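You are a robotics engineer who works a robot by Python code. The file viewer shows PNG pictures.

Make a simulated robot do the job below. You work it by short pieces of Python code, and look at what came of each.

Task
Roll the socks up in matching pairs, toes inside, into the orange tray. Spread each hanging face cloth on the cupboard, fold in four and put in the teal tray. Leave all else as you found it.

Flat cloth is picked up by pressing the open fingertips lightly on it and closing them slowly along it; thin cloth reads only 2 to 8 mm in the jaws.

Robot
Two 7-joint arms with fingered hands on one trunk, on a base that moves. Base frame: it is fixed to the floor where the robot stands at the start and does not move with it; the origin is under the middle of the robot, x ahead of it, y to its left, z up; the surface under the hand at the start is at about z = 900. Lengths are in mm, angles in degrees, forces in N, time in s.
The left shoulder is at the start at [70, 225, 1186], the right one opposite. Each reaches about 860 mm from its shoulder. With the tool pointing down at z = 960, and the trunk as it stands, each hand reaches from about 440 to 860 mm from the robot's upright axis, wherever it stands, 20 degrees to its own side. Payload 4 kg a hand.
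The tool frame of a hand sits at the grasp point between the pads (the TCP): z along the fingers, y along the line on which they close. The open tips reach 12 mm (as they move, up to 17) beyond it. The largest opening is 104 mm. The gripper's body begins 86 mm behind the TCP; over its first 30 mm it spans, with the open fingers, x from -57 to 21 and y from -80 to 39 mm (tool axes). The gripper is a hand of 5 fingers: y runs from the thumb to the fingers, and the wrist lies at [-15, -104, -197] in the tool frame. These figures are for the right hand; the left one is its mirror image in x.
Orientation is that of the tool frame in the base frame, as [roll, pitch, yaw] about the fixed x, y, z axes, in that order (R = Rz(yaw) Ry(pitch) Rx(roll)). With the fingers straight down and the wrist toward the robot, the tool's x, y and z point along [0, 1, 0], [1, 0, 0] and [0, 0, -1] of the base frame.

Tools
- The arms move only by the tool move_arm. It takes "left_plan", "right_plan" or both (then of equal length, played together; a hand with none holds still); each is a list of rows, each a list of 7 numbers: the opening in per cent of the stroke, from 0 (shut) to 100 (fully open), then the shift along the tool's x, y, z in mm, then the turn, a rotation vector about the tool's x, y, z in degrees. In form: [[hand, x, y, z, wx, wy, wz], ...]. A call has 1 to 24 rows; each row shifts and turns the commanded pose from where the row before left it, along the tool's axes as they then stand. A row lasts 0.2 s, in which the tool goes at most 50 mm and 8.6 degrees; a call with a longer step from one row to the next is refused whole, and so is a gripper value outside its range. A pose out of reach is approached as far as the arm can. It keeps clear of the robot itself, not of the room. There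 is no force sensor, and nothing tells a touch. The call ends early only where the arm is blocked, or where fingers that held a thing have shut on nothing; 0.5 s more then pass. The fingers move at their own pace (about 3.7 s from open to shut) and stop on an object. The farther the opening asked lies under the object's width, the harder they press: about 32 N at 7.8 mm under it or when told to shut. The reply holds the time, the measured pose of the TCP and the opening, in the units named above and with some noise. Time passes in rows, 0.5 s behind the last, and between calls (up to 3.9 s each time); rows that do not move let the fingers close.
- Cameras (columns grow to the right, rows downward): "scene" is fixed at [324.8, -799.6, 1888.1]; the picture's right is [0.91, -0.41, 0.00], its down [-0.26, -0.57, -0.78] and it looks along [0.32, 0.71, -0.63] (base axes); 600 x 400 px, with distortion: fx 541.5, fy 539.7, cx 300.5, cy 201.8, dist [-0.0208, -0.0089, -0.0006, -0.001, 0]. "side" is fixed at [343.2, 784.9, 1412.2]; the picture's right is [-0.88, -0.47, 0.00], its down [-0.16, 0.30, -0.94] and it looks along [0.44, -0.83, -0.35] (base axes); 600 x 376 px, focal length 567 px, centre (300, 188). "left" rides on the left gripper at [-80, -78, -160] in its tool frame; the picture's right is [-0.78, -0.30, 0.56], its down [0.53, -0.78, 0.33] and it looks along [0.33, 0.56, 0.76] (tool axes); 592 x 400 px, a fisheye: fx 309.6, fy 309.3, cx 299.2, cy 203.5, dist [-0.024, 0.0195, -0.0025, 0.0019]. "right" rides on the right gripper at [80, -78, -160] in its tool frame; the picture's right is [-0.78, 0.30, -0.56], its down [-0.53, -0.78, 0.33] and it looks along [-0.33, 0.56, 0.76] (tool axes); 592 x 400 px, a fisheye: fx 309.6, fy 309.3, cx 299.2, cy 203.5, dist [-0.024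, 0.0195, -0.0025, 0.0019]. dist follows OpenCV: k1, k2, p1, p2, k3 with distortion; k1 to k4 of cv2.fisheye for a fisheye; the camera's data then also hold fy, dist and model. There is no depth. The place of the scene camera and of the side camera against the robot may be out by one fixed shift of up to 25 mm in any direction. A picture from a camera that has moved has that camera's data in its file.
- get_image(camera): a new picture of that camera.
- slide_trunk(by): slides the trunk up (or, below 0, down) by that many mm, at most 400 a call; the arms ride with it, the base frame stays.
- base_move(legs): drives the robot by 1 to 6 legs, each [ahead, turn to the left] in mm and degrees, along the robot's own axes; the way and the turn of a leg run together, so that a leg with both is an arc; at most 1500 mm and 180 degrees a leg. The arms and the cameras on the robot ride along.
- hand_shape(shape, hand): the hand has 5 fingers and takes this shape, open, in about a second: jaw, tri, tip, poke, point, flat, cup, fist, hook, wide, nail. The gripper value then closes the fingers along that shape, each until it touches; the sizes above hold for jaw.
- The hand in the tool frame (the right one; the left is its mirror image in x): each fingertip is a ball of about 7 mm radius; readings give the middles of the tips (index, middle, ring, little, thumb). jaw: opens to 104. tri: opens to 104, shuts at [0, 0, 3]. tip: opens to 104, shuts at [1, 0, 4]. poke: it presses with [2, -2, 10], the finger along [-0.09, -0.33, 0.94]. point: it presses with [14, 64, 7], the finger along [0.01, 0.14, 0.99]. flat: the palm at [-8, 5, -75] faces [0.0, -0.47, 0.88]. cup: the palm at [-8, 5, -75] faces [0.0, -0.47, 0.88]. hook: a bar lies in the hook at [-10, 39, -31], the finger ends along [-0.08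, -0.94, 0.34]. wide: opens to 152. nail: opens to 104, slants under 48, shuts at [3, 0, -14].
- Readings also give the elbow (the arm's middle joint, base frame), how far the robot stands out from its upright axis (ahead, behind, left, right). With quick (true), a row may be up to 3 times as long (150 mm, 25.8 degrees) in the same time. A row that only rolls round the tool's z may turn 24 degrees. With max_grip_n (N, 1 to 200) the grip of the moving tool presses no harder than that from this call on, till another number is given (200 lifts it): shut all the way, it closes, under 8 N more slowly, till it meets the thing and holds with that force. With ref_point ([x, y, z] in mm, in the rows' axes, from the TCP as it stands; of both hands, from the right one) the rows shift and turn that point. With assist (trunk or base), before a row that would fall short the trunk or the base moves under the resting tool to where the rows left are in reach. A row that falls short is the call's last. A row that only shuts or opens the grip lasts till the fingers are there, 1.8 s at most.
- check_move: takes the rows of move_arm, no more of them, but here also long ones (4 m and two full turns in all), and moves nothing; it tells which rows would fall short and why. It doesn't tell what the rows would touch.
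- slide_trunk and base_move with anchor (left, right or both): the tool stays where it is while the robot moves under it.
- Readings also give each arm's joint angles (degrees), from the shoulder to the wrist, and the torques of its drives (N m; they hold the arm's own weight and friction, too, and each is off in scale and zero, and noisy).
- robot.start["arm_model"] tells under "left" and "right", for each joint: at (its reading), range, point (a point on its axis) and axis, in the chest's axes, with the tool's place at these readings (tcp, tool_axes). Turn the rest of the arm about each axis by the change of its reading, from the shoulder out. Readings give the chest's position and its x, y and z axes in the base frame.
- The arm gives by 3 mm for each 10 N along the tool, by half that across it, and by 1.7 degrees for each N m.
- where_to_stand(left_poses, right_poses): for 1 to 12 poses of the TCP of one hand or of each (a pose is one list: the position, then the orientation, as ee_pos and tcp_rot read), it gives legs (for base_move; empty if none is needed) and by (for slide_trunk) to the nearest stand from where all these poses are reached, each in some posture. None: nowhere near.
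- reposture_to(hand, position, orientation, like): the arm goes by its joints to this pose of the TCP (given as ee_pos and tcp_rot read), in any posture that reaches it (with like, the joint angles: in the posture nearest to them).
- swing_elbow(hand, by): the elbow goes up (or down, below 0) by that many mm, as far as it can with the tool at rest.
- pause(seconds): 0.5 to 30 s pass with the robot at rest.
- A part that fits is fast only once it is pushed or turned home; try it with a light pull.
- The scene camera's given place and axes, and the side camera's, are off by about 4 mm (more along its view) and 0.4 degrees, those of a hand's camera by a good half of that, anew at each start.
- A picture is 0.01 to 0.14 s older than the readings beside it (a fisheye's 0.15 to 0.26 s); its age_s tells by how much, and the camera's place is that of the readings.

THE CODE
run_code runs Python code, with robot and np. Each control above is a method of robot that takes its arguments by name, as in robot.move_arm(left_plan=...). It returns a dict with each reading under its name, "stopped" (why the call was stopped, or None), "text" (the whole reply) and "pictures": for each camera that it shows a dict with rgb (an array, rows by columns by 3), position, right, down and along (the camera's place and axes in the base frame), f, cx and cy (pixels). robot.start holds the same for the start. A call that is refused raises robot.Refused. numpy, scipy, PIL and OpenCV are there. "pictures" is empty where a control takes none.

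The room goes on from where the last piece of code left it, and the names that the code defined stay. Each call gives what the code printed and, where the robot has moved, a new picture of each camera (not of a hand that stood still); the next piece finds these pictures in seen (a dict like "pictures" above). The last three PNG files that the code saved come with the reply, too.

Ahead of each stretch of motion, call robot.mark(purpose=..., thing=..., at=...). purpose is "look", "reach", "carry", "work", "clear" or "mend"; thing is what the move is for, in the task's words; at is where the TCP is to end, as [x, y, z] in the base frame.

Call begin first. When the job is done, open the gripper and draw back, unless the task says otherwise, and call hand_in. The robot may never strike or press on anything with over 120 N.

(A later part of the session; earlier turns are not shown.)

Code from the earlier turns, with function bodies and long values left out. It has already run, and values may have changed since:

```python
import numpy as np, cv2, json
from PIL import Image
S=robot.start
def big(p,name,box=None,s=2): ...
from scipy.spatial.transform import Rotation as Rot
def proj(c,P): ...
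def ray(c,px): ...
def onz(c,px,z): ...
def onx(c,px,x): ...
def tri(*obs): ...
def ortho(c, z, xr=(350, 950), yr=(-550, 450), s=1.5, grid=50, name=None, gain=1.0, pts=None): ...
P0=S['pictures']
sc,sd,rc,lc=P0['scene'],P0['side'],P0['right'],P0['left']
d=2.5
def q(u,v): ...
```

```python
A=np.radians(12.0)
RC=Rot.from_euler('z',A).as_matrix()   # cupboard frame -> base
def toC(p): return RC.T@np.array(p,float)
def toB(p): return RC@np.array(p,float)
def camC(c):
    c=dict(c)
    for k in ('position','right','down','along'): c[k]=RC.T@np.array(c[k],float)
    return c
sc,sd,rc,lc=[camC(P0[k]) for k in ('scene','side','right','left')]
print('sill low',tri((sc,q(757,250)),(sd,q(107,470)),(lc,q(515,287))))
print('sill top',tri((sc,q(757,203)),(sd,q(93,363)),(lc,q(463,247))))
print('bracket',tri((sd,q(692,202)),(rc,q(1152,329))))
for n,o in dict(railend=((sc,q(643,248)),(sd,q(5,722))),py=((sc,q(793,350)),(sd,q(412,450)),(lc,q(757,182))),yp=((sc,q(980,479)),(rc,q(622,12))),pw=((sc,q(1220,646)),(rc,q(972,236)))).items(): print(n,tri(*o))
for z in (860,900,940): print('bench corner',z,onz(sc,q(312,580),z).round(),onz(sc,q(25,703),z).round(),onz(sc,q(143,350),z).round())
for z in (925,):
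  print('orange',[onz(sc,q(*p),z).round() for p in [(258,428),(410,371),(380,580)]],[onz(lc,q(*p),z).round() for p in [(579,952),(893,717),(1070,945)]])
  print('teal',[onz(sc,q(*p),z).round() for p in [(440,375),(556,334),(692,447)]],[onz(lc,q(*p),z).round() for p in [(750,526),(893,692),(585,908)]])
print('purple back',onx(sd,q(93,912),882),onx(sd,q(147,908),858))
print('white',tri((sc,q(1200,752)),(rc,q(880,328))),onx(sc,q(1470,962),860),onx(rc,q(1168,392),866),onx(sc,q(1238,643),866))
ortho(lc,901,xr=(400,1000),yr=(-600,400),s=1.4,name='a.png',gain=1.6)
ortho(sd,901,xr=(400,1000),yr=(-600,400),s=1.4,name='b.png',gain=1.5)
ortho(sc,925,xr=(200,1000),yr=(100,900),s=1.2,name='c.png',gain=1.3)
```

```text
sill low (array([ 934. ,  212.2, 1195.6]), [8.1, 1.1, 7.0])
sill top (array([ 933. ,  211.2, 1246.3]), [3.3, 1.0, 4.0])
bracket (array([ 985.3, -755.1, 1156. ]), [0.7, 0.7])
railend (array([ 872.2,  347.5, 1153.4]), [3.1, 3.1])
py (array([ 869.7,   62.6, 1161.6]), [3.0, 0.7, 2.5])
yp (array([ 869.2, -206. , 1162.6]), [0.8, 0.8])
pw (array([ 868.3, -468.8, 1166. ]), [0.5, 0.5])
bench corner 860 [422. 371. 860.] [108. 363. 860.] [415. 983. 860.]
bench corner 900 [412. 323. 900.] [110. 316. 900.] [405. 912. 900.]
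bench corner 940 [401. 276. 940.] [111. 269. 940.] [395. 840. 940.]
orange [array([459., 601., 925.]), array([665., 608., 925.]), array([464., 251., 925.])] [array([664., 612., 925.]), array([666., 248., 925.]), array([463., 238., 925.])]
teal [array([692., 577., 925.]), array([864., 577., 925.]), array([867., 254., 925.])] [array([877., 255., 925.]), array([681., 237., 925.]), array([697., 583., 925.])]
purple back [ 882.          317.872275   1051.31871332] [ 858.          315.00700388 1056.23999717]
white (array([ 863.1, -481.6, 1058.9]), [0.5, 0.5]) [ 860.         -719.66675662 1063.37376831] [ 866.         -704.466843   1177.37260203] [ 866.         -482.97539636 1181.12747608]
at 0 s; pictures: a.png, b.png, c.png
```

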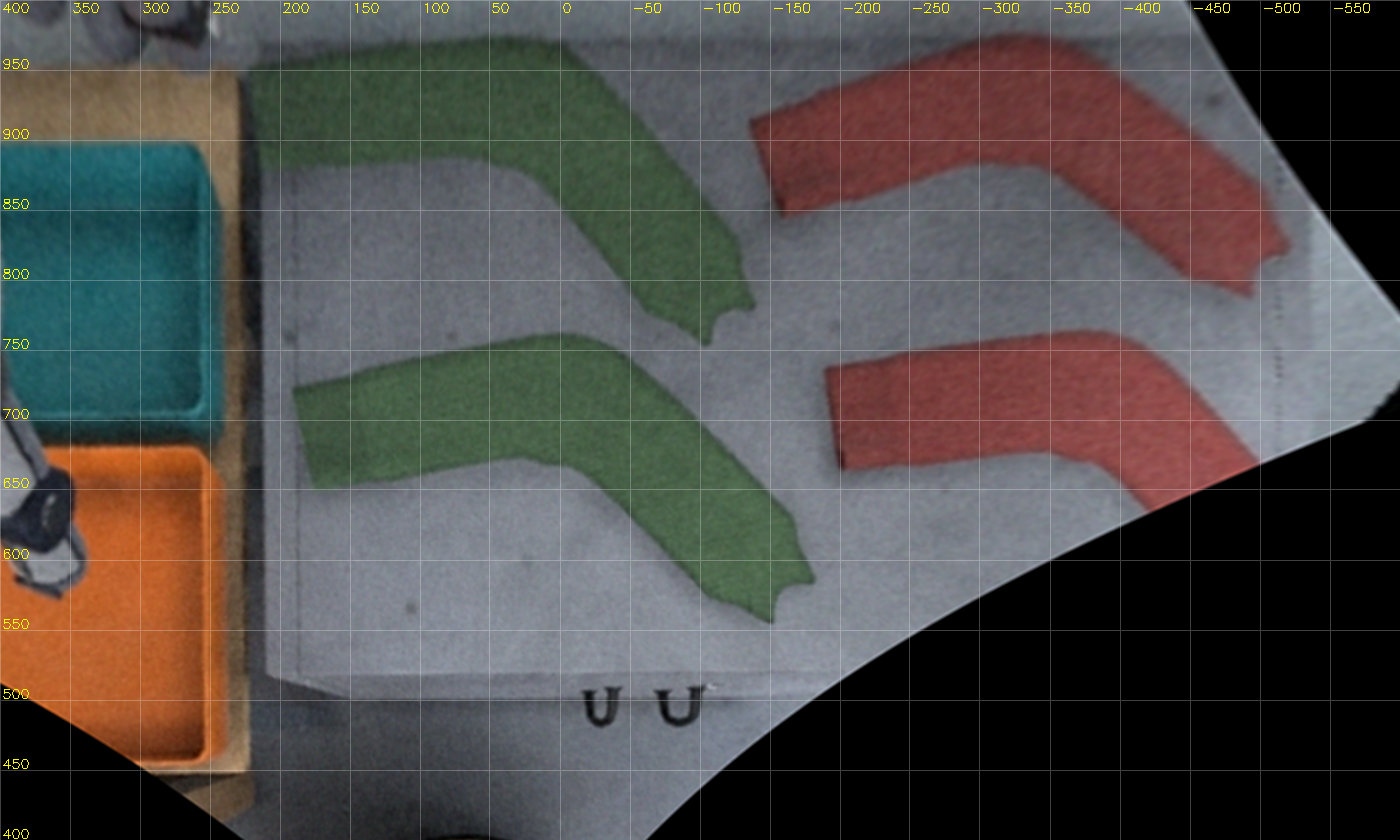

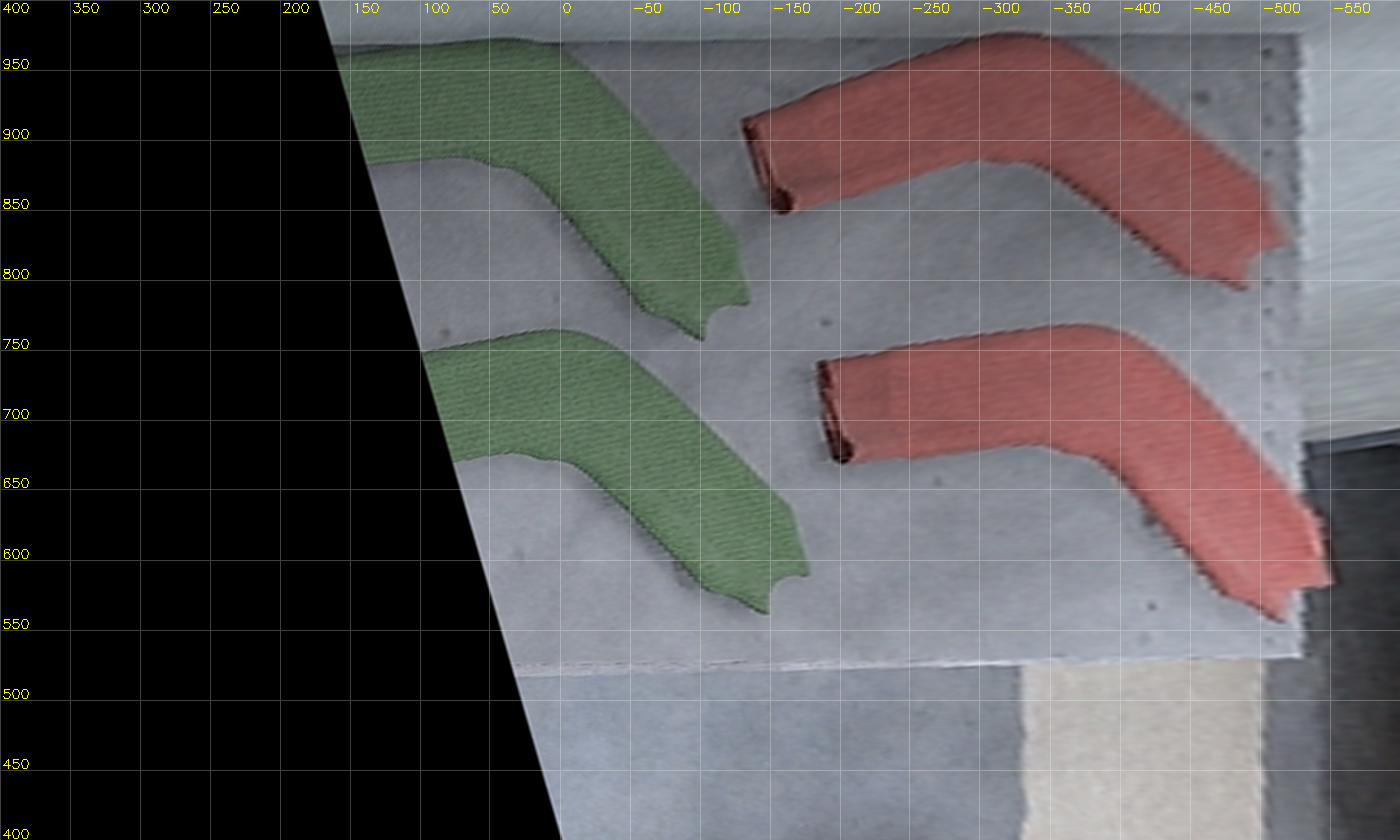

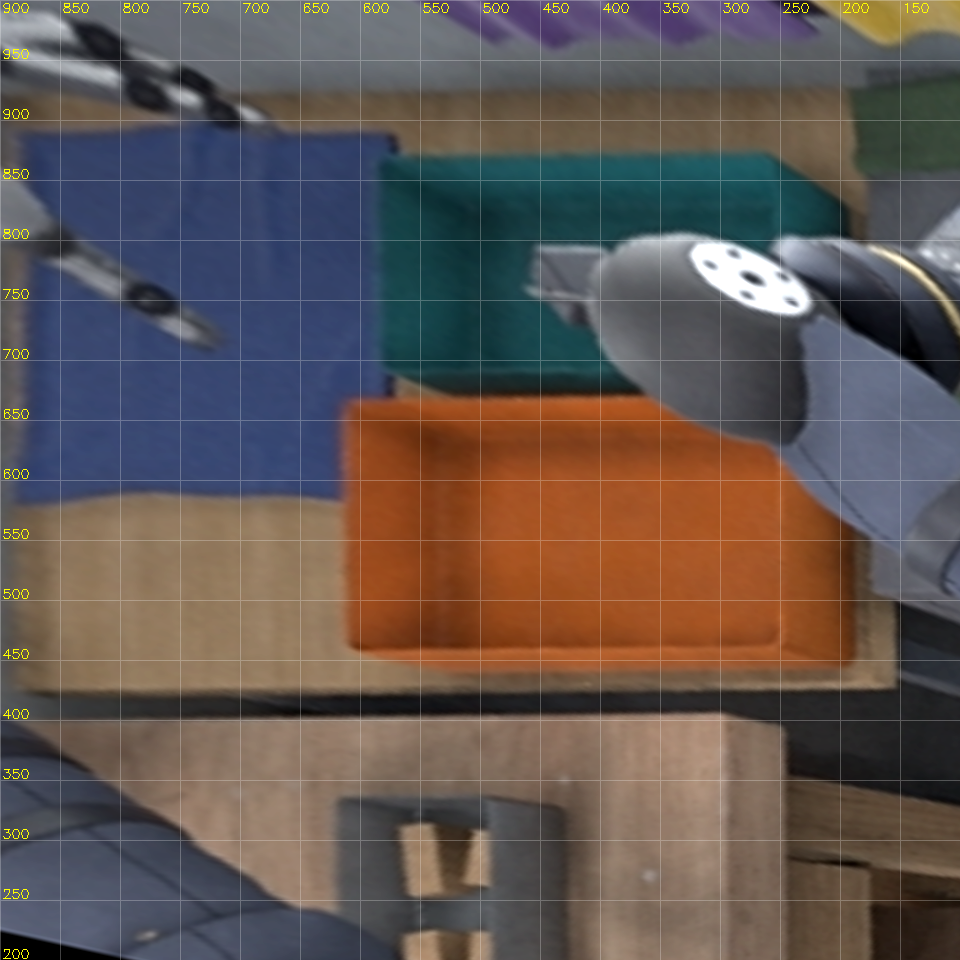

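```python
from scipy.optimize import least_squares
AM=S['arm_model']
R0=np.array([[0,1,0],[1,0,0],[0,0,-1.]]).T
def ori(yaw=0,tilt=0,roll=0):
    return Rot.from_euler('z',yaw,degrees=True).as_matrix()@Rot.from_euler('y',-tilt,degrees=True).as_matrix()@Rot.from_euler('x',roll,degrees=True).as_matrix()@R0
def ax(z,y):
    z=np.array(z,float);z/=np.linalg.norm(z);y=np.array(y,float);y-=z*(y@z);y/=np.linalg.norm(y)
    return np.stack([np.cross(y,z),y,z],1)
def rotm(a,t):
    K=np.array([[0,-a[2],a[1]],[a[2],0,-a[0]],[-a[1],a[0],0]]);return np.eye(3)+np.sin(t)*K+(1-np.cos(t))*K@K
AMn={h:dict(at=np.array(AM[h]['at']),rg=np.array(AM[h]['range']),pt=np.array(AM[h]['point']),ax=np.array([np.array(a)/np.linalg.norm(a) for a in AM[h]['axis']]),tcp=np.array(AM[h]['tcp']),R=np.array(AM[h]['tool_axes']).T) for h in ('left','right')}
def fk(h,qq):
    m=AMn[h];R=np.eye(3);t=np.zeros(3);pts=[];axs=[]
    for i in range(7):
        pts.append(R@m['pt'][i]+t);axs.append(R@m['ax'][i])
        Ri=rotm(m['ax'][i],np.radians(qq[i]-m['at'][i]));ti=m['pt'][i]-Ri@m['pt'][i]
        t=R@ti+t;R=R@Ri
    return R@m['tcp']+t,R@m['R'],np.array(pts),np.array(axs)
def ik(h,p,R,stand,q0,w=0.02):
    # stand: u,v,heading,chest z in cupboard frame
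    Rz=Rot.from_euler('z',stand[2],degrees=True).as_matrix();o=np.array([stand[0],stand[1],stand[3]])
    pl=Rz.T@(np.array(p,float)-o);Rl=Rz.T@R;rg=AMn[h]['rg'];mid=rg.mean(1);hw=(rg[:,1]-rg[:,0])/2
    def f(qq):
        a,b,_,_=fk(h,qq)
        return np.r_[a-pl,Rot.from_matrix(Rl.T@b).as_rotvec()*200,((qq-mid)/hw)**3*1.0,(qq-q0)*w*.1]
    r=least_squares(f,np.clip(q0,rg[:,0]+2.1,rg[:,1]-2.1),bounds=(rg[:,0]+2,rg[:,1]-2),max_nfev=60)
    e=np.linalg.norm(r.fun[:6]);pts=fk(h,r.x)[2]
    return r.x,e,Rz@pts[3]+o
QL=AMn['left']['at'];QR=AMn['right']['at'];QRf=QR.copy();QRf[4]+=180;QRf[5]*=-1;QRf[6]+=180
print(fk('right',QRf)[0],fk('right',QR)[0])
def t(h,p,R,st,q0,n=''):
    qq,e,el=ik(h,p,R,st,q0);print(n,h,np.round(p),'err %.0f'%e,qq.round(),'elbow',el.round());return qq
for st in [(170,-200,25,1230)]:
    t('left',(918,155,912),ori(10,15),st,QL,'g far leg');t('right',(820,-68,912),ori(40,0),st,QR,'g far foot');t('right',(820,-68,912),ori(40,0),st,QRf,'g far foot')
    t('right',(820,-68,912),ori(-45,0),st,QR,'g far foot')
    for q0 in (QR,QRf):
        for p,y in [((590,-150,912),47),((700,-30,920),60),((700,150,930),98)]:
            for tl in (35,0,-35): t('right',p,ori(y,tl),st,q0,'roll %d %d'%(y,tl))
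# base outline
pts=[q(0,866),q(75,853),q(150,872),q(215,925),q(255,990)]
for z in (150,200,250,300,350,400): print(z,[round(float(np.hypot(*onz(P0['right'],p,z)[:2]))) for p in pts])
print('spots',tri((rc,q(417,370)),(lc,q(1222,240))),tri((rc,q(98,240)),(lc,q(1003,478))))
```

```text
[ 576.22192366 -181.81704679   39.15669721] [ 576.2 -181.9   39.1]
g far leg left [918 155 912] err 12 [ 75. -11. -87.   7.  74. -23.  10.] elbow [ 454.   88. 1149.]
g far foot right [820 -68 912] err 0 [  83.   38. -100.   86. -123.   47. -131.] elbow [ 652. -430. 1192.]
g far foot right [820 -68 912] err 0 [ 63.  37. -71.  86.  48. -60.  37.] elbow [ 631. -434. 1111.]
g far foot right [820 -68 912] err 0 [  89.   12. -113.   64. -111.   90.  -53.] elbow [ 645. -281. 1218.]
roll 47 35 right [ 590 -150  912] err 22 [ -24.   32.  -11.  137. -162.   33. -170.] elbow [ 310. -570.  964.]
roll 47 0 right [ 590 -150  912] err 0 [  62.   56.  -88.  137. -150.   69. -113.] elbow [ 600. -538. 1136.]
roll 47 -35 right [ 590 -150  912] err 0 [  85.   40. -102.  113. -101.   76. -127.] elbow [ 651. -441. 1203.]
roll 60 35 right [700 -30 920] err 0 [  21.   37.  -42.  112. -162.   31. -155.] elbow [ 509. -499.  983.]
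roll 60 0 right [700 -30 920] err 0 [  83.   38. -102.  103. -125.   47. -135.] elbow [ 653. -429. 1195.]
roll 60 -35 right [700 -30 920] err 0 [  85.   17.  -99.   71.  -92.   77. -160.] elbow [ 651. -309. 1201.]
roll 98 35 right [700 150 930] err 0 [  86.   13. -124.   64. -139.  -27. -129.] elbow [ 646. -289. 1197.]
roll 98 0 right [700 150 930] err 51 [  97.    5. -123.   74.  -90.   21. -170.] elbow [ 633. -249. 1261.]
roll 98 -35 right [700 150 930] err 88 [  95.   -8. -116.   60.  -90.   58. -170.] elbow [ 594. -179. 1248.]
roll 47 35 right [ 590 -150  912] err 0 [ 10.  61. -62. 138. -37. -49.  82.] elbow [ 484. -612. 1061.]
roll 47 0 right [ 590 -150  912] err 0 [ 51.  55. -77. 137.  30. -73.  61.] elbow [ 585. -542. 1106.]
roll 47 -35 right [ 590 -150  912] err 0 [ 81.  40. -97. 113.  77. -80.  52.] elbow [ 648. -445. 1185.]
roll 60 35 right [700 -30 920] err 0 [ 35.  45. -61. 112.   2. -28.  53.] elbow [ 556. -514. 1035.]
roll 60 0 right [700 -30 920] err 0 [ 62.  37. -74. 103.  50. -61.  32.] elbow [ 628. -437. 1106.]
roll 60 -35 right [700 -30 920] err 0 [ 82.  17. -92.  71.  83. -81.  19.] elbow [ 649. -312. 1183.]
roll 98 35 right [700 150 930] err 0 [ 54.  14. -61.  64. 112. -36. -66.] elbow [ 600. -320. 1049.]
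roll 98 0 right [700 150 930] err 0 [ 71.   3. -73.  52.  84. -58. -32.] elbow [ 613. -239. 1130.]
roll 98 -35 right [700 150 930] err 26 [ 82. -21. -90.  18.  86. -77. -34.] elbow [ 541. -124. 1189.]
150 [282, 276, 278, 272, 265]
200 [278, 281, 286, 281, 271]
250 [276, 286, 295, 290, 279]
300 [276, 291, 304, 300, 287]
350 [276, 298, 313, 310, 295]
400 [279, 305, 322, 319, 303]
spots (array([ 767.6, -198.1,  897.4]), [0.8, 0.8]) (array([759.6,  76.7, 898. ]), [0.7, 0.7])
at 0 s; pictures: none, as the robot has not moved
```

```python
for zc in (1186,1260):
    print('--- chest',zc)
    st=(170,-200,0,zc)
    t('left',(918,155,912),ori(10,15),st,QL,'g far leg');t('right',(820,-68,912),ori(30,5),st,QR,'g far foot')
    t('left',(695,125,915),ori(18,0),st,QL,'g near leg');t('right',(612,-118,915),ori(30,0),st,QR,'g near foot')
    for p,y in [((590,-150,920),-133),((700,-30,925),-115),((700,130,935),-82)]:
        for tl in (-40,0,40): t('left',p,ori(y,tl),st,QL,'roll %d %d'%(y,tl))
    t('left',(560,330,910),ori(-60,0),st,QL,'orange');t('left',(780,360,885),ori(20,10),st,QL,'teal')
    for hd,vr,vl in [(10,90,300),(0,-190,25),(-5,-445,-232),(-10,-705,-497)]:
        st=(170,-200,hd,zc)
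        t('right',(858,vr,1072),ax((1,1,0),(1,-1,0)),st,QR,'rail');t('left',(858,vl,1072),ax((1,-1,0),(1,1,0)),st,QL,'rail')
    st=(170,-200,0,zc)
    t('right',(600,-300,920),ax((.3,.78,-.55),(.3,-.6,-.74)),st,QR,'lay');t('left',(600,-90,920),ax((.3,-.78,-.55),(.3,.6,-.74)),st,QL,'lay')
```

```text
--- chest 1186
g far leg left [918 155 912] err 0 [ 65.  44. -66.  69.  37. -47.  46.] elbow [ 471.  240. 1088.]
g far foot right [820 -68 912] err 0 [  87.   -0. -102.   63. -118.   45. -131.] elbow [ 569. -404. 1164.]
g near leg left [695 125 915] err 0 [ 65.  68. -75. 117.  43. -73.  72.] elbow [ 370.  324. 1132.]
g near foot right [ 612 -118  915] err 0 [  91.   13. -104.  114. -133.   68.  -97.] elbow [ 565. -483. 1185.]
roll -133 -40 left [ 590 -150  920] err 0 [  93.   18. -102.  110.   87.  -81.  -41.] elbow [ 559.  110. 1201.]
roll -133 0 left [ 590 -150  920] err 0 [ 73.  32. -80.  98. 111. -80. -72.] elbow [ 518.  186. 1107.]
roll -133 40 left [ 590 -150  920] err 0 [ 52.  27. -58.  74. 132. -97. -90.] elbow [ 483.  162. 1009.]
roll -115 -40 left [700 -30 925] err 0 [ 91.  32. -99.  94.  88. -83. -53.] elbow [ 531.  182. 1188.]
roll -115 0 left [700 -30 925] err 0 [ 74.  40. -75.  78. 113. -85. -80.] elbow [ 495.  224. 1117.]
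roll -115 40 left [700 -30 925] err 0 [  57.   30.  -50.   48.  131. -105.  -98.] elbow [ 493.  179. 1040.]
roll -82 -40 left [700 130 935] err 0 [ 90.  50. -96.  89.  88. -86. -43.] elbow [ 469.  264. 1185.]
roll -82 0 left [700 130 935] err 0 [ 63.  62. -61.  82. 111. -78. -68.] elbow [ 398.  307. 1118.]
roll -82 40 left [700 130 935] err 0 [ 37.  52. -26.  62. 133. -90. -90.] elbow [ 381.  280. 1030.]
orange left [560 330 910] err 0 [ 66.  95. -82.  85. 132. -65. -84.] elbow [ 231.  355. 1193.]
teal left [780 360 885] err 0 [ 44.  70. -50.  78.  50. -42.  37.] elbow [ 338.  329. 1103.]
rail right [ 858   90 1072] err 0 [  95.  -19. -129.   57. -162.   71.   31.] elbow [ 560. -237. 1201.]
rail left [ 858  300 1072] err 0 [ 78.  56. -94.  62.  53.  20. 126.] elbow [ 349.  326. 1142.]
rail right [ 858 -190 1072] err 37 [  22.  -21.   -2.   93. -162.   25. -125.] elbow [ 375. -306.  909.]
rail left [ 858   25 1072] err 0 [ 72.  58. -90. 103. 152.  40.  20.] elbow [ 422.  295. 1128.]
rail right [ 858 -445 1072] err 0 [  26.    9.   -1.   98. -151.   35. -105.] elbow [ 376. -496.  902.]
rail left [ 858 -232 1072] err 0 [ 33.   8. -36.  99. -31. -48. 138.] elbow [453.  35. 918.]
rail right [ 858 -705 1072] err 0 [  83.   55. -103.   61. -120.  -23.  -56.] elbow [ 354. -725. 1155.]
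rail left [ 858 -497 1072] err 0 [ 56. -18. -58.  54. -46. -60. 169.] elbow [ 516. -151. 1022.]
lay right [ 600 -300  920] err 0 [  65.   56.  -83.  137. -132.   72.   -7.] elbow [ 421. -689. 1103.]
lay left [600 -90 920] err 0 [ 33.  50. -47. 137.  45. -86. 157.] elbow [ 374.  268. 1006.]
--- chest 1260
g far leg left [918 155 912] err 0 [ 58.  40. -65.  62.  31. -39.  48.] elbow [ 470.  222. 1127.]
g far foot right [820 -68 912] err 0 [  79.   -3. -104.   57. -124.   40. -130.] elbow [ 562. -390. 1193.]
g near leg left [695 125 915] err 0 [ 50.  65. -69. 112.  33. -68.  74.] elbow [ 366.  315. 1164.]
g near foot right [ 612 -118  915] err 0 [  79.   13. -107.  109. -144.   66.  -98.] elbow [ 559. -481. 1195.]
roll -133 -40 left [ 590 -150  920] err 0 [  81.   18. -103.  107.   75.  -80.  -41.] elbow [ 556.  108. 1208.]
roll -133 0 left [ 590 -150  920] err 0 [ 65.  31. -80.  93. 104. -77. -77.] elbow [ 506.  178. 1138.]
roll -133 40 left [ 590 -150  920] err 0 [  49.   24.  -61.   64.  128.  -98. -101.] elbow [ 478.  143. 1064.]
roll -115 -40 left [700 -30 925] err 0 [ 80.  31. -96.  90.  79. -80. -54.] elbow [ 529.  177. 1207.]
roll -115 0 left [700 -30 925] err 0 [ 65.  38. -73.  73. 108. -82. -86.] elbow [ 489.  212. 1151.]
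roll -115 40 left [700 -30 925] err 0 [  56.   23.  -50.   31.  124. -109. -111.] elbow [ 504.  142. 1099.]
roll -82 -40 left [700 130 935] err 0 [ 79.  48. -92.  86.  81. -81. -44.] elbow [ 470.  258. 1213.]
roll -82 0 left [700 130 935] err 0 [ 52.  58. -55.  78. 106. -74. -73.] elbow [ 396.  296. 1153.]
roll -82 40 left [700 130 935] err 0 [ 35.  45. -25.  51. 127. -93. -99.] elbow [ 392.  253. 1076.]
orange left [560 330 910] err 0 [ 39.  90. -68.  80. 138. -57. -94.] elbow [ 256.  355. 1252.]
teal left [780 360 885] err 0 [ 40.  65. -54.  71.  45. -33.  41.] elbow [ 349.  317. 1151.]
rail right [ 858   90 1072] err 11 [  89.  -21. -136.   52. -162.   68.   37.] elbow [ 553. -228. 1239.]
rail left [ 858  300 1072] err 0 [ 67.  51. -89.  53.  51.  27. 124.] elbow [ 362.  308. 1173.]
rail right [ 858 -190 1072] err 23 [  18.  -21.   -3.   87. -162.   15. -126.] elbow [ 352. -306.  973.]
rail left [ 858   25 1072] err 0 [ 52.  54. -74.  96. 138.  36.  22.] elbow [ 410.  279. 1134.]
rail right [ 858 -445 1072] err 0 [  21.    9.   -2.   91. -143.   24. -116.] elbow [ 349. -492.  962.]
rail left [ 858 -232 1072] err 0 [ 22.   0. -27.  92. -43. -34. 138.] elbow [399.  -2. 961.]
rail right [ 858 -705 1072] err 0 [  73.   50. -101.   51. -118.  -30.  -59.] elbow [ 371. -708. 1189.]
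rail left [ 858 -497 1072] err 11 [ 45. -21. -46.  50. -63. -50. 170.] elbow [ 477. -160. 1057.]
lay right [ 600 -300  920] err 0 [  47.   54.  -78.  130. -145.   67.  -11.] elbow [ 397. -681. 1121.]
lay left [600 -90 920] err 0 [ 22.  48. -49. 130.  34. -76. 153.] elbow [ 340.  262. 1052.]
at 0 s; pictures: none, as the robot has not moved
```

```python
def pose_of(r,h):
    return toC(r[h+'_ee_pos']),RC.T@Rot.from_euler('xyz',r[h+'_tcp_rot'],degrees=True).as_matrix()
def toolview(c,p,R,x=0,name=None,s=3,yr=(-220,120),zr=(-300,60),gain=1.5):
    W=int((yr[1]-yr[0])*s);H=int((zr[1]-zr[0])*s)
    Y,Z=np.meshgrid(yr[0]+(np.arange(W)+.5)/s,zr[0]+(np.arange(H)+.5)/s)
    P=p+np.stack([np.full(Y.size,x),Y.ravel(),Z.ravel()],1)@R.T
    uv=proj(c,P).astype(np.float32)
    im=cv2.remap(c['rgb'],uv[:,0].reshape(H,W),uv[:,1].reshape(H,W),cv2.INTER_CUBIC)
    im=np.clip(im*float(gain),0,255).astype(np.uint8);ov=im.copy()
    for y in range(yr[0],yr[1],20): cv2.line(ov,((y-yr[0])*s,0),((y-yr[0])*s,H),(255,255,255),1)
    for z in range(zr[0],zr[1],20): cv2.line(ov,(0,(z-zr[0])*s),(W,(z-zr[0])*s),(255,255,255),1)
    im=cv2.addWeighted(ov,.25,im,.75,0)
    for y in range(yr[0],yr[1],20): cv2.putText(im,str(y),((y-yr[0])*s,12),0,.4,(255,255,0),1)
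    for z in range(zr[0],zr[1],20): cv2.putText(im,str(z),(2,(z-zr[0])*s),0,.4,(255,255,0),1)
    if name: Image.fromarray(im).save(name)
    return im
p,R=pose_of(S,'left');toolview(sd,p,R,10,'a.png',s=2);toolview(sc,p,R,0,'b.png',s=2)
```

```text
at 0 s; pictures: a.png, b.png
```

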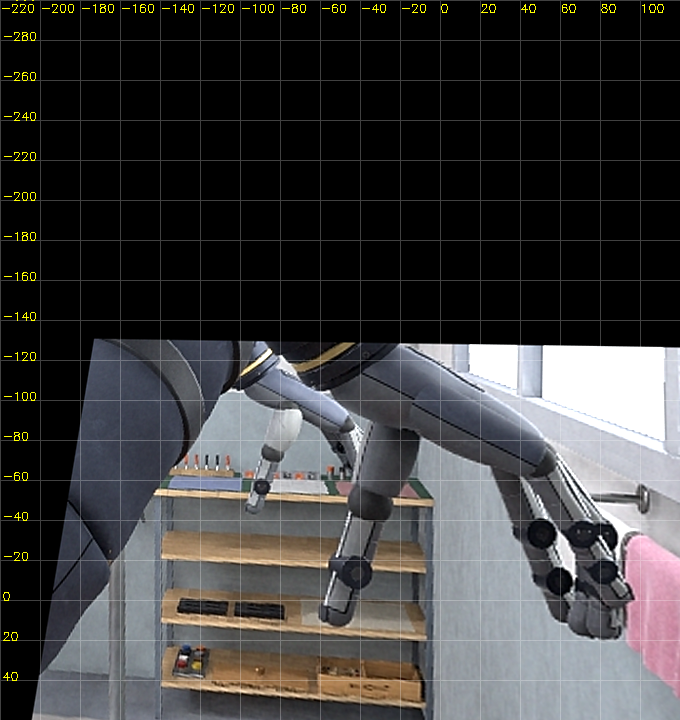

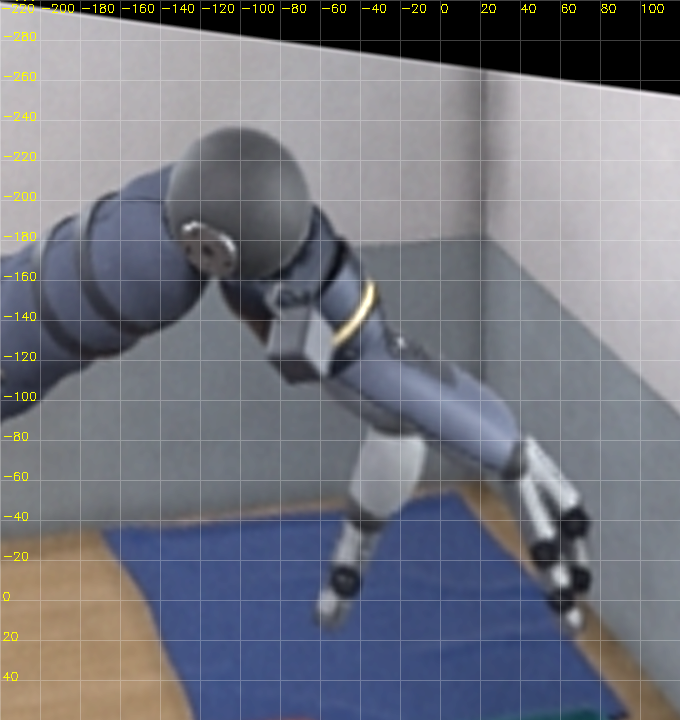

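```python
from scipy.interpolate import PchipInterpolator
H2=('left','right')
CMD={};LAST={'r':S}
def sync(r,hands=H2):
    for h in hands:
        p,R=pose_of(r,h);g=CMD[h][2] if h in CMD else 104.
        CMD[h]=(p,R,g)
sync(S)
def eul(R):
    a=Rot.from_matrix(R@R0.T).as_euler('ZYX',degrees=True);return np.array([a[0],-a[1],a[2]])
def rep(r,hands=H2,tips=False):
    LAST['r']=r
    print('t',r['clock'],'stopped',r['stopped'])
    for h in hands:
        p,R=pose_of(r,h)
        print(h,p.round(1),'d',(p-CMD[h][0]).round(1),'ypr',eul(R).round(1),'dR %.1f'%np.degrees(Rot.from_matrix(R.T@CMD[h][1]).magnitude()),'grip',r[h+'_grip_width'],'q',np.round(r[h+'_joint angles']).astype(int).tolist(),'elb',toC(r[h+'_elbow']).round().tolist())
        if tips: print('   tips',r[h+'_fingertips'],'tq',r[h+'_joint torques'])
def mark(purpose,thing,at): robot.mark(purpose=purpose,thing=thing,at=[float(x) for x in toB(at).round()])
def stand(r=None):
    r=r or LAST['r'];c=toC(r['chest position']);a=np.array(r['chest axes'][0]);return (c[0],c[1],np.degrees(np.arctan2(a[1],a[0]))-12,c[2])
def path(wps,v=45,w=7.5,n=None,ease=True):
    """wps: {hand:[(p,R,grip_mm),...]} equal lengths; returns {hand:[poses]} sampled per row. v,w scalars or per segment"""
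    K=len(next(iter(wps.values())));v=np.broadcast_to(v,(K,)).astype(float);w=np.broadcast_to(w,(K,)).astype(float)
    full={}
    for h,l in wps.items():
        f=[CMD[h]]
        for a in l: f.append(tuple(f[-1][i] if a[i] is None else (np.array(a[i],float) if i<2 else float(a[i])) for i in range(3)))
        full[h]=f
    c=np.zeros(K)
    for h,f in full.items():
        for i in range(K):
            c[i]=max(c[i],np.linalg.norm(f[i+1][0]-f[i][0])/v[i],np.degrees(Rot.from_matrix(f[i][1].T@f[i+1][1]).magnitude())/w[i],0.5)
    T=np.r_[0,np.cumsum(c)]
    N=n or int(np.ceil(T[-1]+(1 if ease and T[-1]>2 else 0)))
    while True:
        sp=np.ones(N)
        if ease and N>2: sp[0]=.55;sp[-1]=.45
        ts=np.cumsum(sp)/sp.sum()*T[-1];out={};ok=True
        for h,f in full.items():
            P=PchipInterpolator(T,np.array([a[0] for a in f]))(ts)
            qs=[Rot.from_matrix(a[1]).as_quat() for a in f]
            for i in range(1,len(qs)):
                if qs[i]@qs[i-1]<0: qs[i]=-qs[i]
            Rs=Rot.from_quat(PchipInterpolator(T,np.array(qs))(ts)).as_matrix()
            G=[f[min(K,int(np.searchsorted(T,t-1e-6)))][2] for t in ts]
            out[h]=list(zip(P,Rs,G));prev=CMD[h]
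            for a in out[h]:
                if np.linalg.norm(a[0]-prev[0])>49.5 or np.degrees(Rot.from_matrix(prev[1].T@a[1]).magnitude())>8.5: ok=False
                prev=a
        if ok: return out
        N+=1
def rows_of(h,poses,start=None):
    prev=start or CMD[h];rows=[]
    for p,R,g in poses:
        rows.append([float(np.clip(g/1.04,0,100))]+[float(x) for x in prev[1].T@(p-prev[0])]+[float(x) for x in Rot.from_matrix(prev[1].T@R).as_rotvec(degrees=True)])
        prev=(p,R,g)
    return rows
def play(tr,tips=False,quiet=False,**kw):
    N=len(next(iter(tr.values())));nb=int(np.ceil(N/24));cuts=np.linspace(0,N,nb+1).round().astype(int)
    for a,b in zip(cuts[:-1],cuts[1:]):
        r=robot.move_arm(**{h+'_plan':rows_of(h,tr[h][a:b]) for h in tr},**kw)
        for h in tr: CMD[h]=tr[h][b-1]
        LAST['r']=r
        if r['stopped']:
            rep(r,tuple(tr),True);print(r['text'][:600]);sync(r,tuple(tr));raise RuntimeError('stopped: %s'%r['stopped'])
    if not quiet: rep(r,tuple(tr),tips)
    return r
def check(tr):
    N=len(next(iter(tr.values())));idx=np.unique(np.linspace(0,N-1,min(N,24)).round().astype(int))
    r=robot.check_move(**{h+'_plan':rows_of(h,[tr[h][i] for i in idx]) for h in tr})
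    print(N,'rows:',r['text'][:700]);return r
def pics(*names): return [camC(robot.get_image(camera=n)['pictures'][n]) for n in names]
tgt=toB((170,-200,0));ang=np.degrees(np.arctan2(tgt[1],tgt[0]));dist=np.hypot(*tgt[:2])
mark('reach','green sock',(740,-380,1225))
r=robot.base_move(legs=[[0,float(ang)],[float(dist),0],[0,float(12-ang)]])
sync(r);rep(r);print(r['text']);print(stand())
```

```text
t 6.0 stopped None
left [ 696.6   85.  1267.8] d [0. 0. 0.] ypr [-0.5 -0.  -0. ] dR 0.0 grip 103.6 q [116, 55, -73, 96, 84, -98, 40] elb [421.0, 285.0, 1281.0]
right [ 740.4 -385.2 1225.4] d [0. 0. 0.] ypr [-0.5 -0.1  0. ] dR 0.0 grip 103.6 q [106, 40, -69, 94, -106, 98, -130] elb [486.0, -621.0, 1266.0]
clock: 6.0
left_ee_pos: [663.7, 228.0, 1267.8]
left_tcp_rot: [-180.0, 0.0, 101.5]
left_grip_width: 103.6
left_shape: jaw
left_fingertips: [[-6.2, 57.3, 3.3], [11.0, 58.8, 3.8], [27.8, 59.5, -0.4], [43.0, 57.1, -18.9], [-0.4, -58.3, 1.2]]
left_joint angles: [115.8, 54.9, -73.0, 96.1, 84.4, -98.4, 39.9]
left_joint torques: [12.31, -5.36, 5.36, -2.79, -0.53, 0.37, -0.16]
left_elbow: [353.0, 366.0, 1281.0]
right_ee_pos: [804.3, -222.8, 1225.4]
right_tcp_rot: [-179.9, 0.0, 101.5]
right_grip_width: 103.6
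right_shape: jaw
right_fingertips: [[5.8, 57.4, 2.8], [-11.4, 59.4, 4.5], [-28.5, 59.6, -0.2], [-43.6, 57.0, -19.7], [0.4, -58.7, 2.2]]
right_joint angles: [105.9, 39.5, -69.1, 93.5, -105.8, 97.8, -130.0]
right_joint torques: [14.89, -0.76, 6.09, -0.66, -0.57, -0.66, -0.05]
right_elbow: [604.0, -506.0, 1266.0]
trunk travel left (down, up): [-681.0, 259.0]
robot x, y, heading: [200.8, -161.1, 11.7]
stands out: [650.0, 270.0, 560.0, 500.0]
chest position: [202.8, -159.5, 1186.1]
chest axes: [[0.9798, 0.1999, -0.0002], [-0.1999, 0.9798, 0.0006], [0.0003, -0.0005, 1.0]]
(np.float64(165.20641874338318), np.float64(-198.1790332148836), np.float64(-0.46870189021524844), np.float64(1186.0999999999997))
at 6 s; pictures: scene, right, left, side
```

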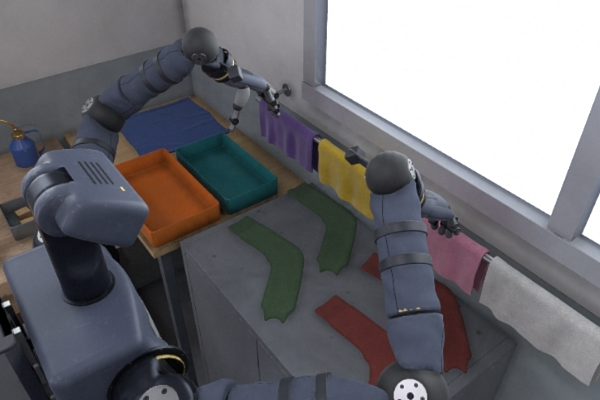

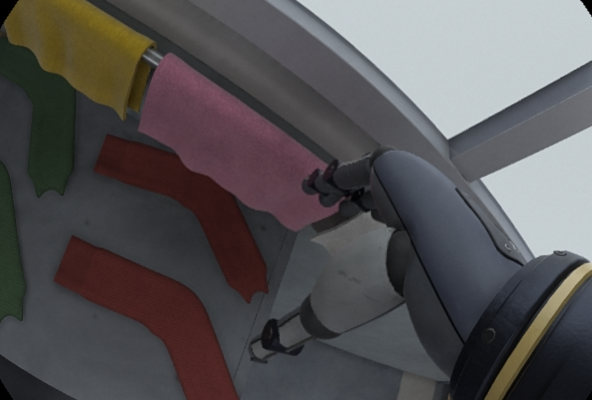

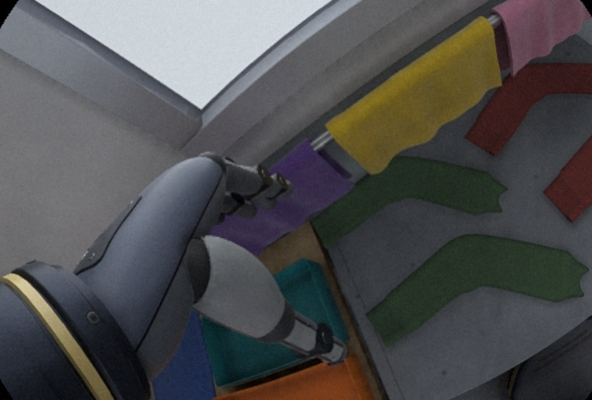

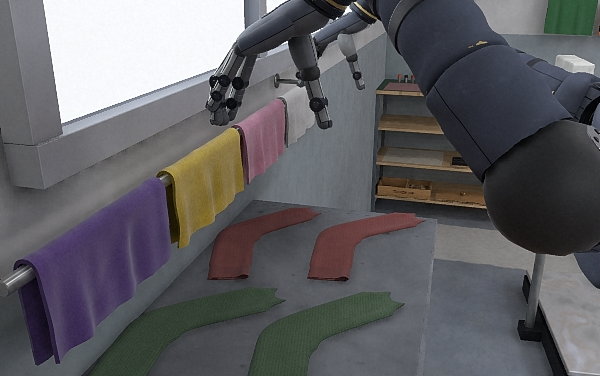

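```python
P1={k:camC(v) for k,v in seen.items()}
ortho(P1['left'],901,xr=(500,1000),yr=(-300,300),s=2,name='a.png',gain=1.8)
ortho(P1['right'],901,xr=(500,1000),yr=(-600,0),s=2,name='b.png',gain=1.8)
tr=path({'left':[((740,160,1080),ori(3,10),42),((810,172,968),ori(3,20),42),((893,172,936),ori(3,16),42)],
         'right':[((720,-230,1090),ori(20,0),42),((765,-125,985),ori(38,0),42),((809,-85,936),ori(43,0),42)]})
check(tr)
```

```text
12 rows: every row is in reach
left fingertips at the last pose, as now bent (base frame): [[893.0, 363.0, 949.0], [890.0, 380.0, 948.0], [886.0, 396.0, 952.0], [874.0, 409.0, 970.0], [783.0, 340.0, 918.0]]
right fingertips at the last pose, as now bent (base frame): [[837.0, 137.0, 934.0], [852.0, 128.0, 933.0], [866.0, 118.0, 937.0], [877.0, 108.0, 956.0], [775.0, 38.0, 934.0]]
at 6 s; pictures: scene, side, a.png, b.png
```

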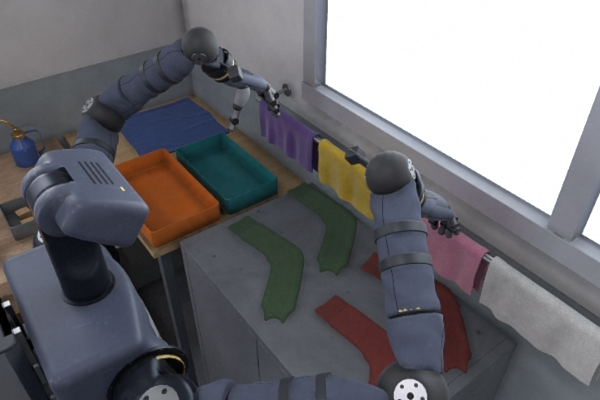

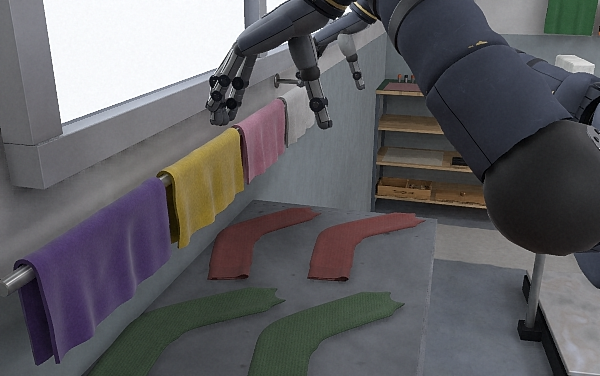

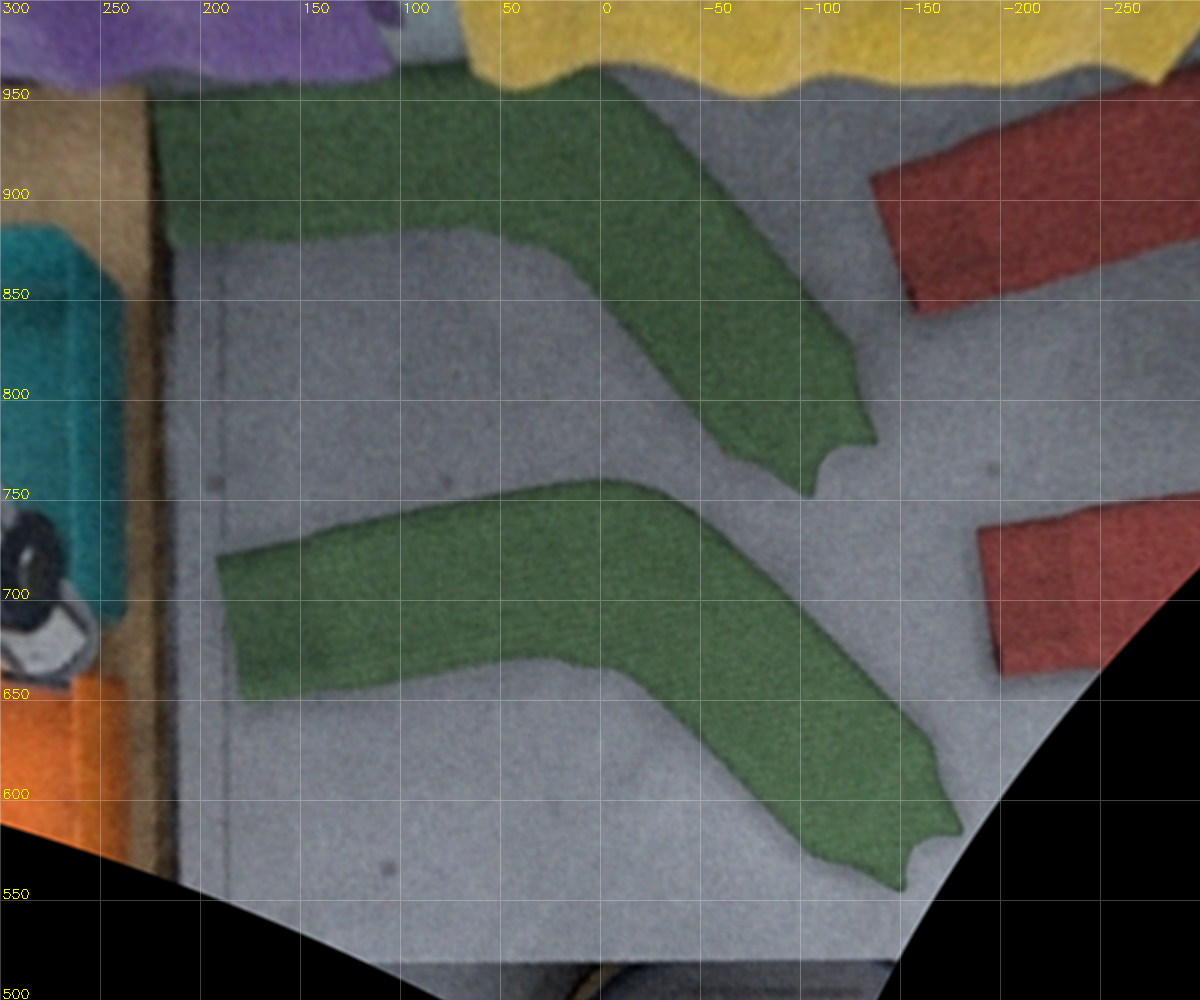

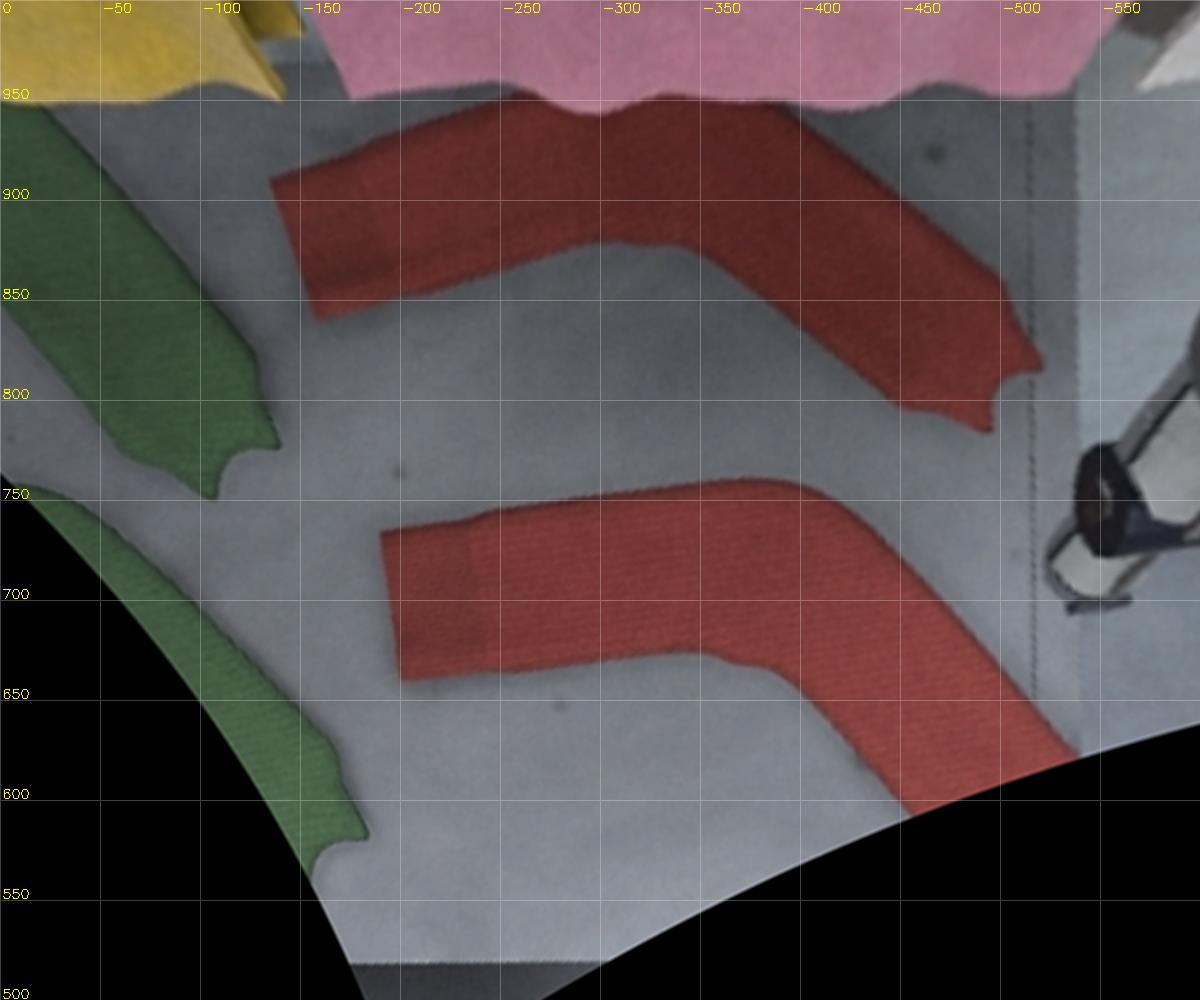

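```python
tr=path({'left':[((735,160,1080),ori(3,10),42),((800,172,968),ori(3,20),42),((885,172,936),ori(3,16),42)],
         'right':[((720,-230,1090),ori(20,0),42),((765,-125,985),ori(38,0),42),((807,-86,936),ori(43,0),42)]},v=40)
mark('reach','green sock',(885,172,936))
r=play(tr,tips=True)
```

```text
t 9.2 stopped None
left [884.6 172.6 936.1] d [-0.4  0.6  0.1] ypr [ 2.9 16.2 -0.2] dR 0.3 grip 41.4 q [81, 55, -91, 78, 49, -36, 48] elb [442.0, 284.0, 1151.0]
   tips [[-6.3, 27.7, 3.7], [11.2, 27.8, 4.1], [26.9, 28.6, -0.2], [42.7, 31.8, -11.5], [-0.7, -29.0, 3.6]] tq [15.13, 0.78, 6.86, -0.79, -0.56, 0.53, -0.16]
right [806.9 -85.3 936.4] d [-0.1  0.7  0.4] ypr [42.9  0.2 -0.2] dR 0.3 grip 42.5 q [80, 2, -82, 62, -113, 56, -162] elb [559.0, -420.0, 1130.0]
   tips [[6.5, 27.9, 3.2], [-10.6, 28.3, 3.6], [-26.8, 28.6, -0.6], [-41.9, 30.5, -12.3], [0.2, -29.0, 3.5]] tq [18.67, -0.17, 5.82, 1.8, -0.32, -0.85, 0.01]
at 9 s; pictures: scene, right, left, side
```

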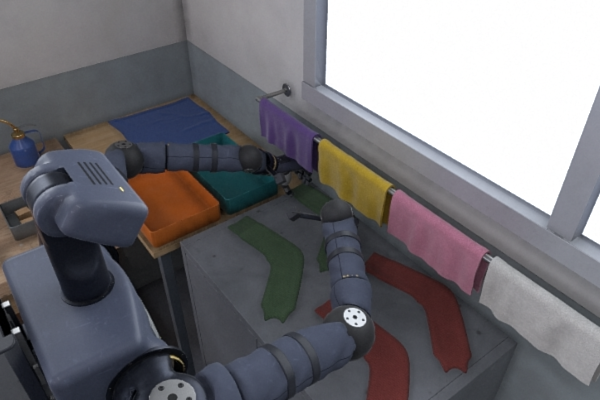

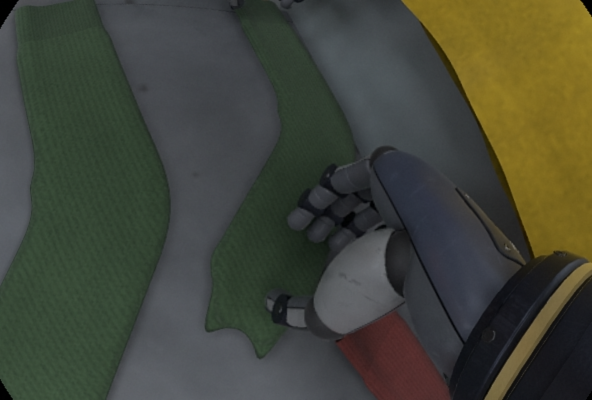

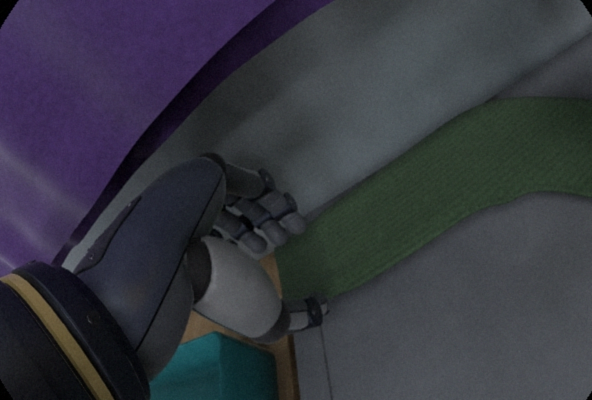

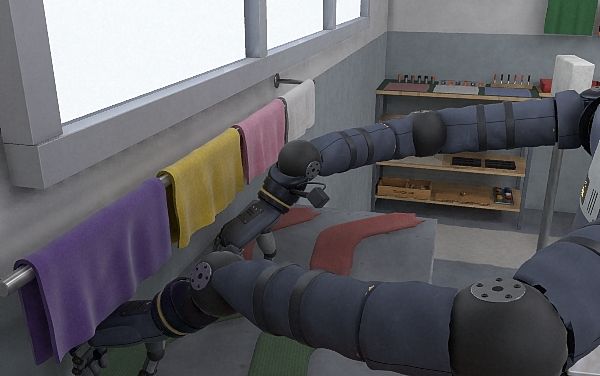

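```python
P2={k:camC(v) for k,v in seen.items()}
def blob(c,px,r=6):
    g=cv2.GaussianBlur(c['rgb'].astype(np.float32).sum(2),(0,0),1.0);u,v=int(round(px[0])),int(round(px[1]))
    w=g[v-r:v+r+1,u-r:u+r+1];m=np.clip(np.median(w)-w-(np.median(w)-w.min())*.4,0,None)
    yy,xx=np.mgrid[-r:r+1,-r:r+1];return (u+(m*xx).sum()/m.sum(),v+(m*yy).sum()/m.sum())
for P in [(757,192,898),(759.6,76.7,898),(766,-197,898),(565,106,898),(923,-467,898)]:
    ob=[]
    for c in (rc,lc,P1['left'],P1['right'],P2['right']):
        px=proj(c,P)[0]
        if 10<px[0]<580 and 10<px[1]<390:
            b=blob(c,px,5)
            if np.hypot(*(np.array(b)-px))<2.6: ob.append((c,b))
    if len(ob)>1: print(P,len(ob),tri(*ob))
print(tri((P2['right'],(206,330)),(P1['left'],(501,213)),(rc,q(298,335))),tri((P2['right'],(259,358)),(P1['left'],(508,189)),(rc,q(353,324))))
def tipsC(r,h):
    p,R=pose_of(r,h);return p+np.array(r[h+'_fingertips'])@R.T
def overlay(c,pts,name,s=2.5,gain=1.6,box=None):
    im=cv2.resize(np.clip(c['rgb']*float(gain),0,255).astype(np.uint8),None,fx=s,fy=s,interpolation=cv2.INTER_CUBIC)
    if len(pts):
        for u,v in proj(c,pts): cv2.circle(im,(int((u+.5)*s),int((v+.5)*s)),4,(255,255,0),1)
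    if box: im=im[int(box[1]*s):int(box[3]*s),int(box[0]*s):int(box[2]*s)]
    if name: Image.fromarray(im).save(name)
    return im
a=overlay(P2['right'],tipsC(r,'right'),None,3,box=(180,130,420,380));b=overlay(P2['left'],tipsC(r,'left'),None,3,box=(172,130,412,380))
Image.fromarray(np.hstack([b,a])).save('a.png')
```

```text
(757, 192, 898) 2 (array([758.9, 191.7, 901.1]), [0.5, 0.5])
(766, -197, 898) 4 (array([ 765.4, -198.1,  899. ]), [0.6, 1.8, 0.8, 2.0])
(565, 106, 898) 2 (array([565.4, 106.2, 899.8]), [0.2, 0.2])
(923, -467, 898) 3 (array([ 926. , -467.4,  898.1]), [1.1, 0.7, 1.4])
(array([ 749.8, -106.2,  901.2]), [2.5, 3.1, 1.8]) (array([ 775.6, -139.8,  903.3]), [1.9, 1.6, 1.0])
at 9 s; pictures: a.png
```

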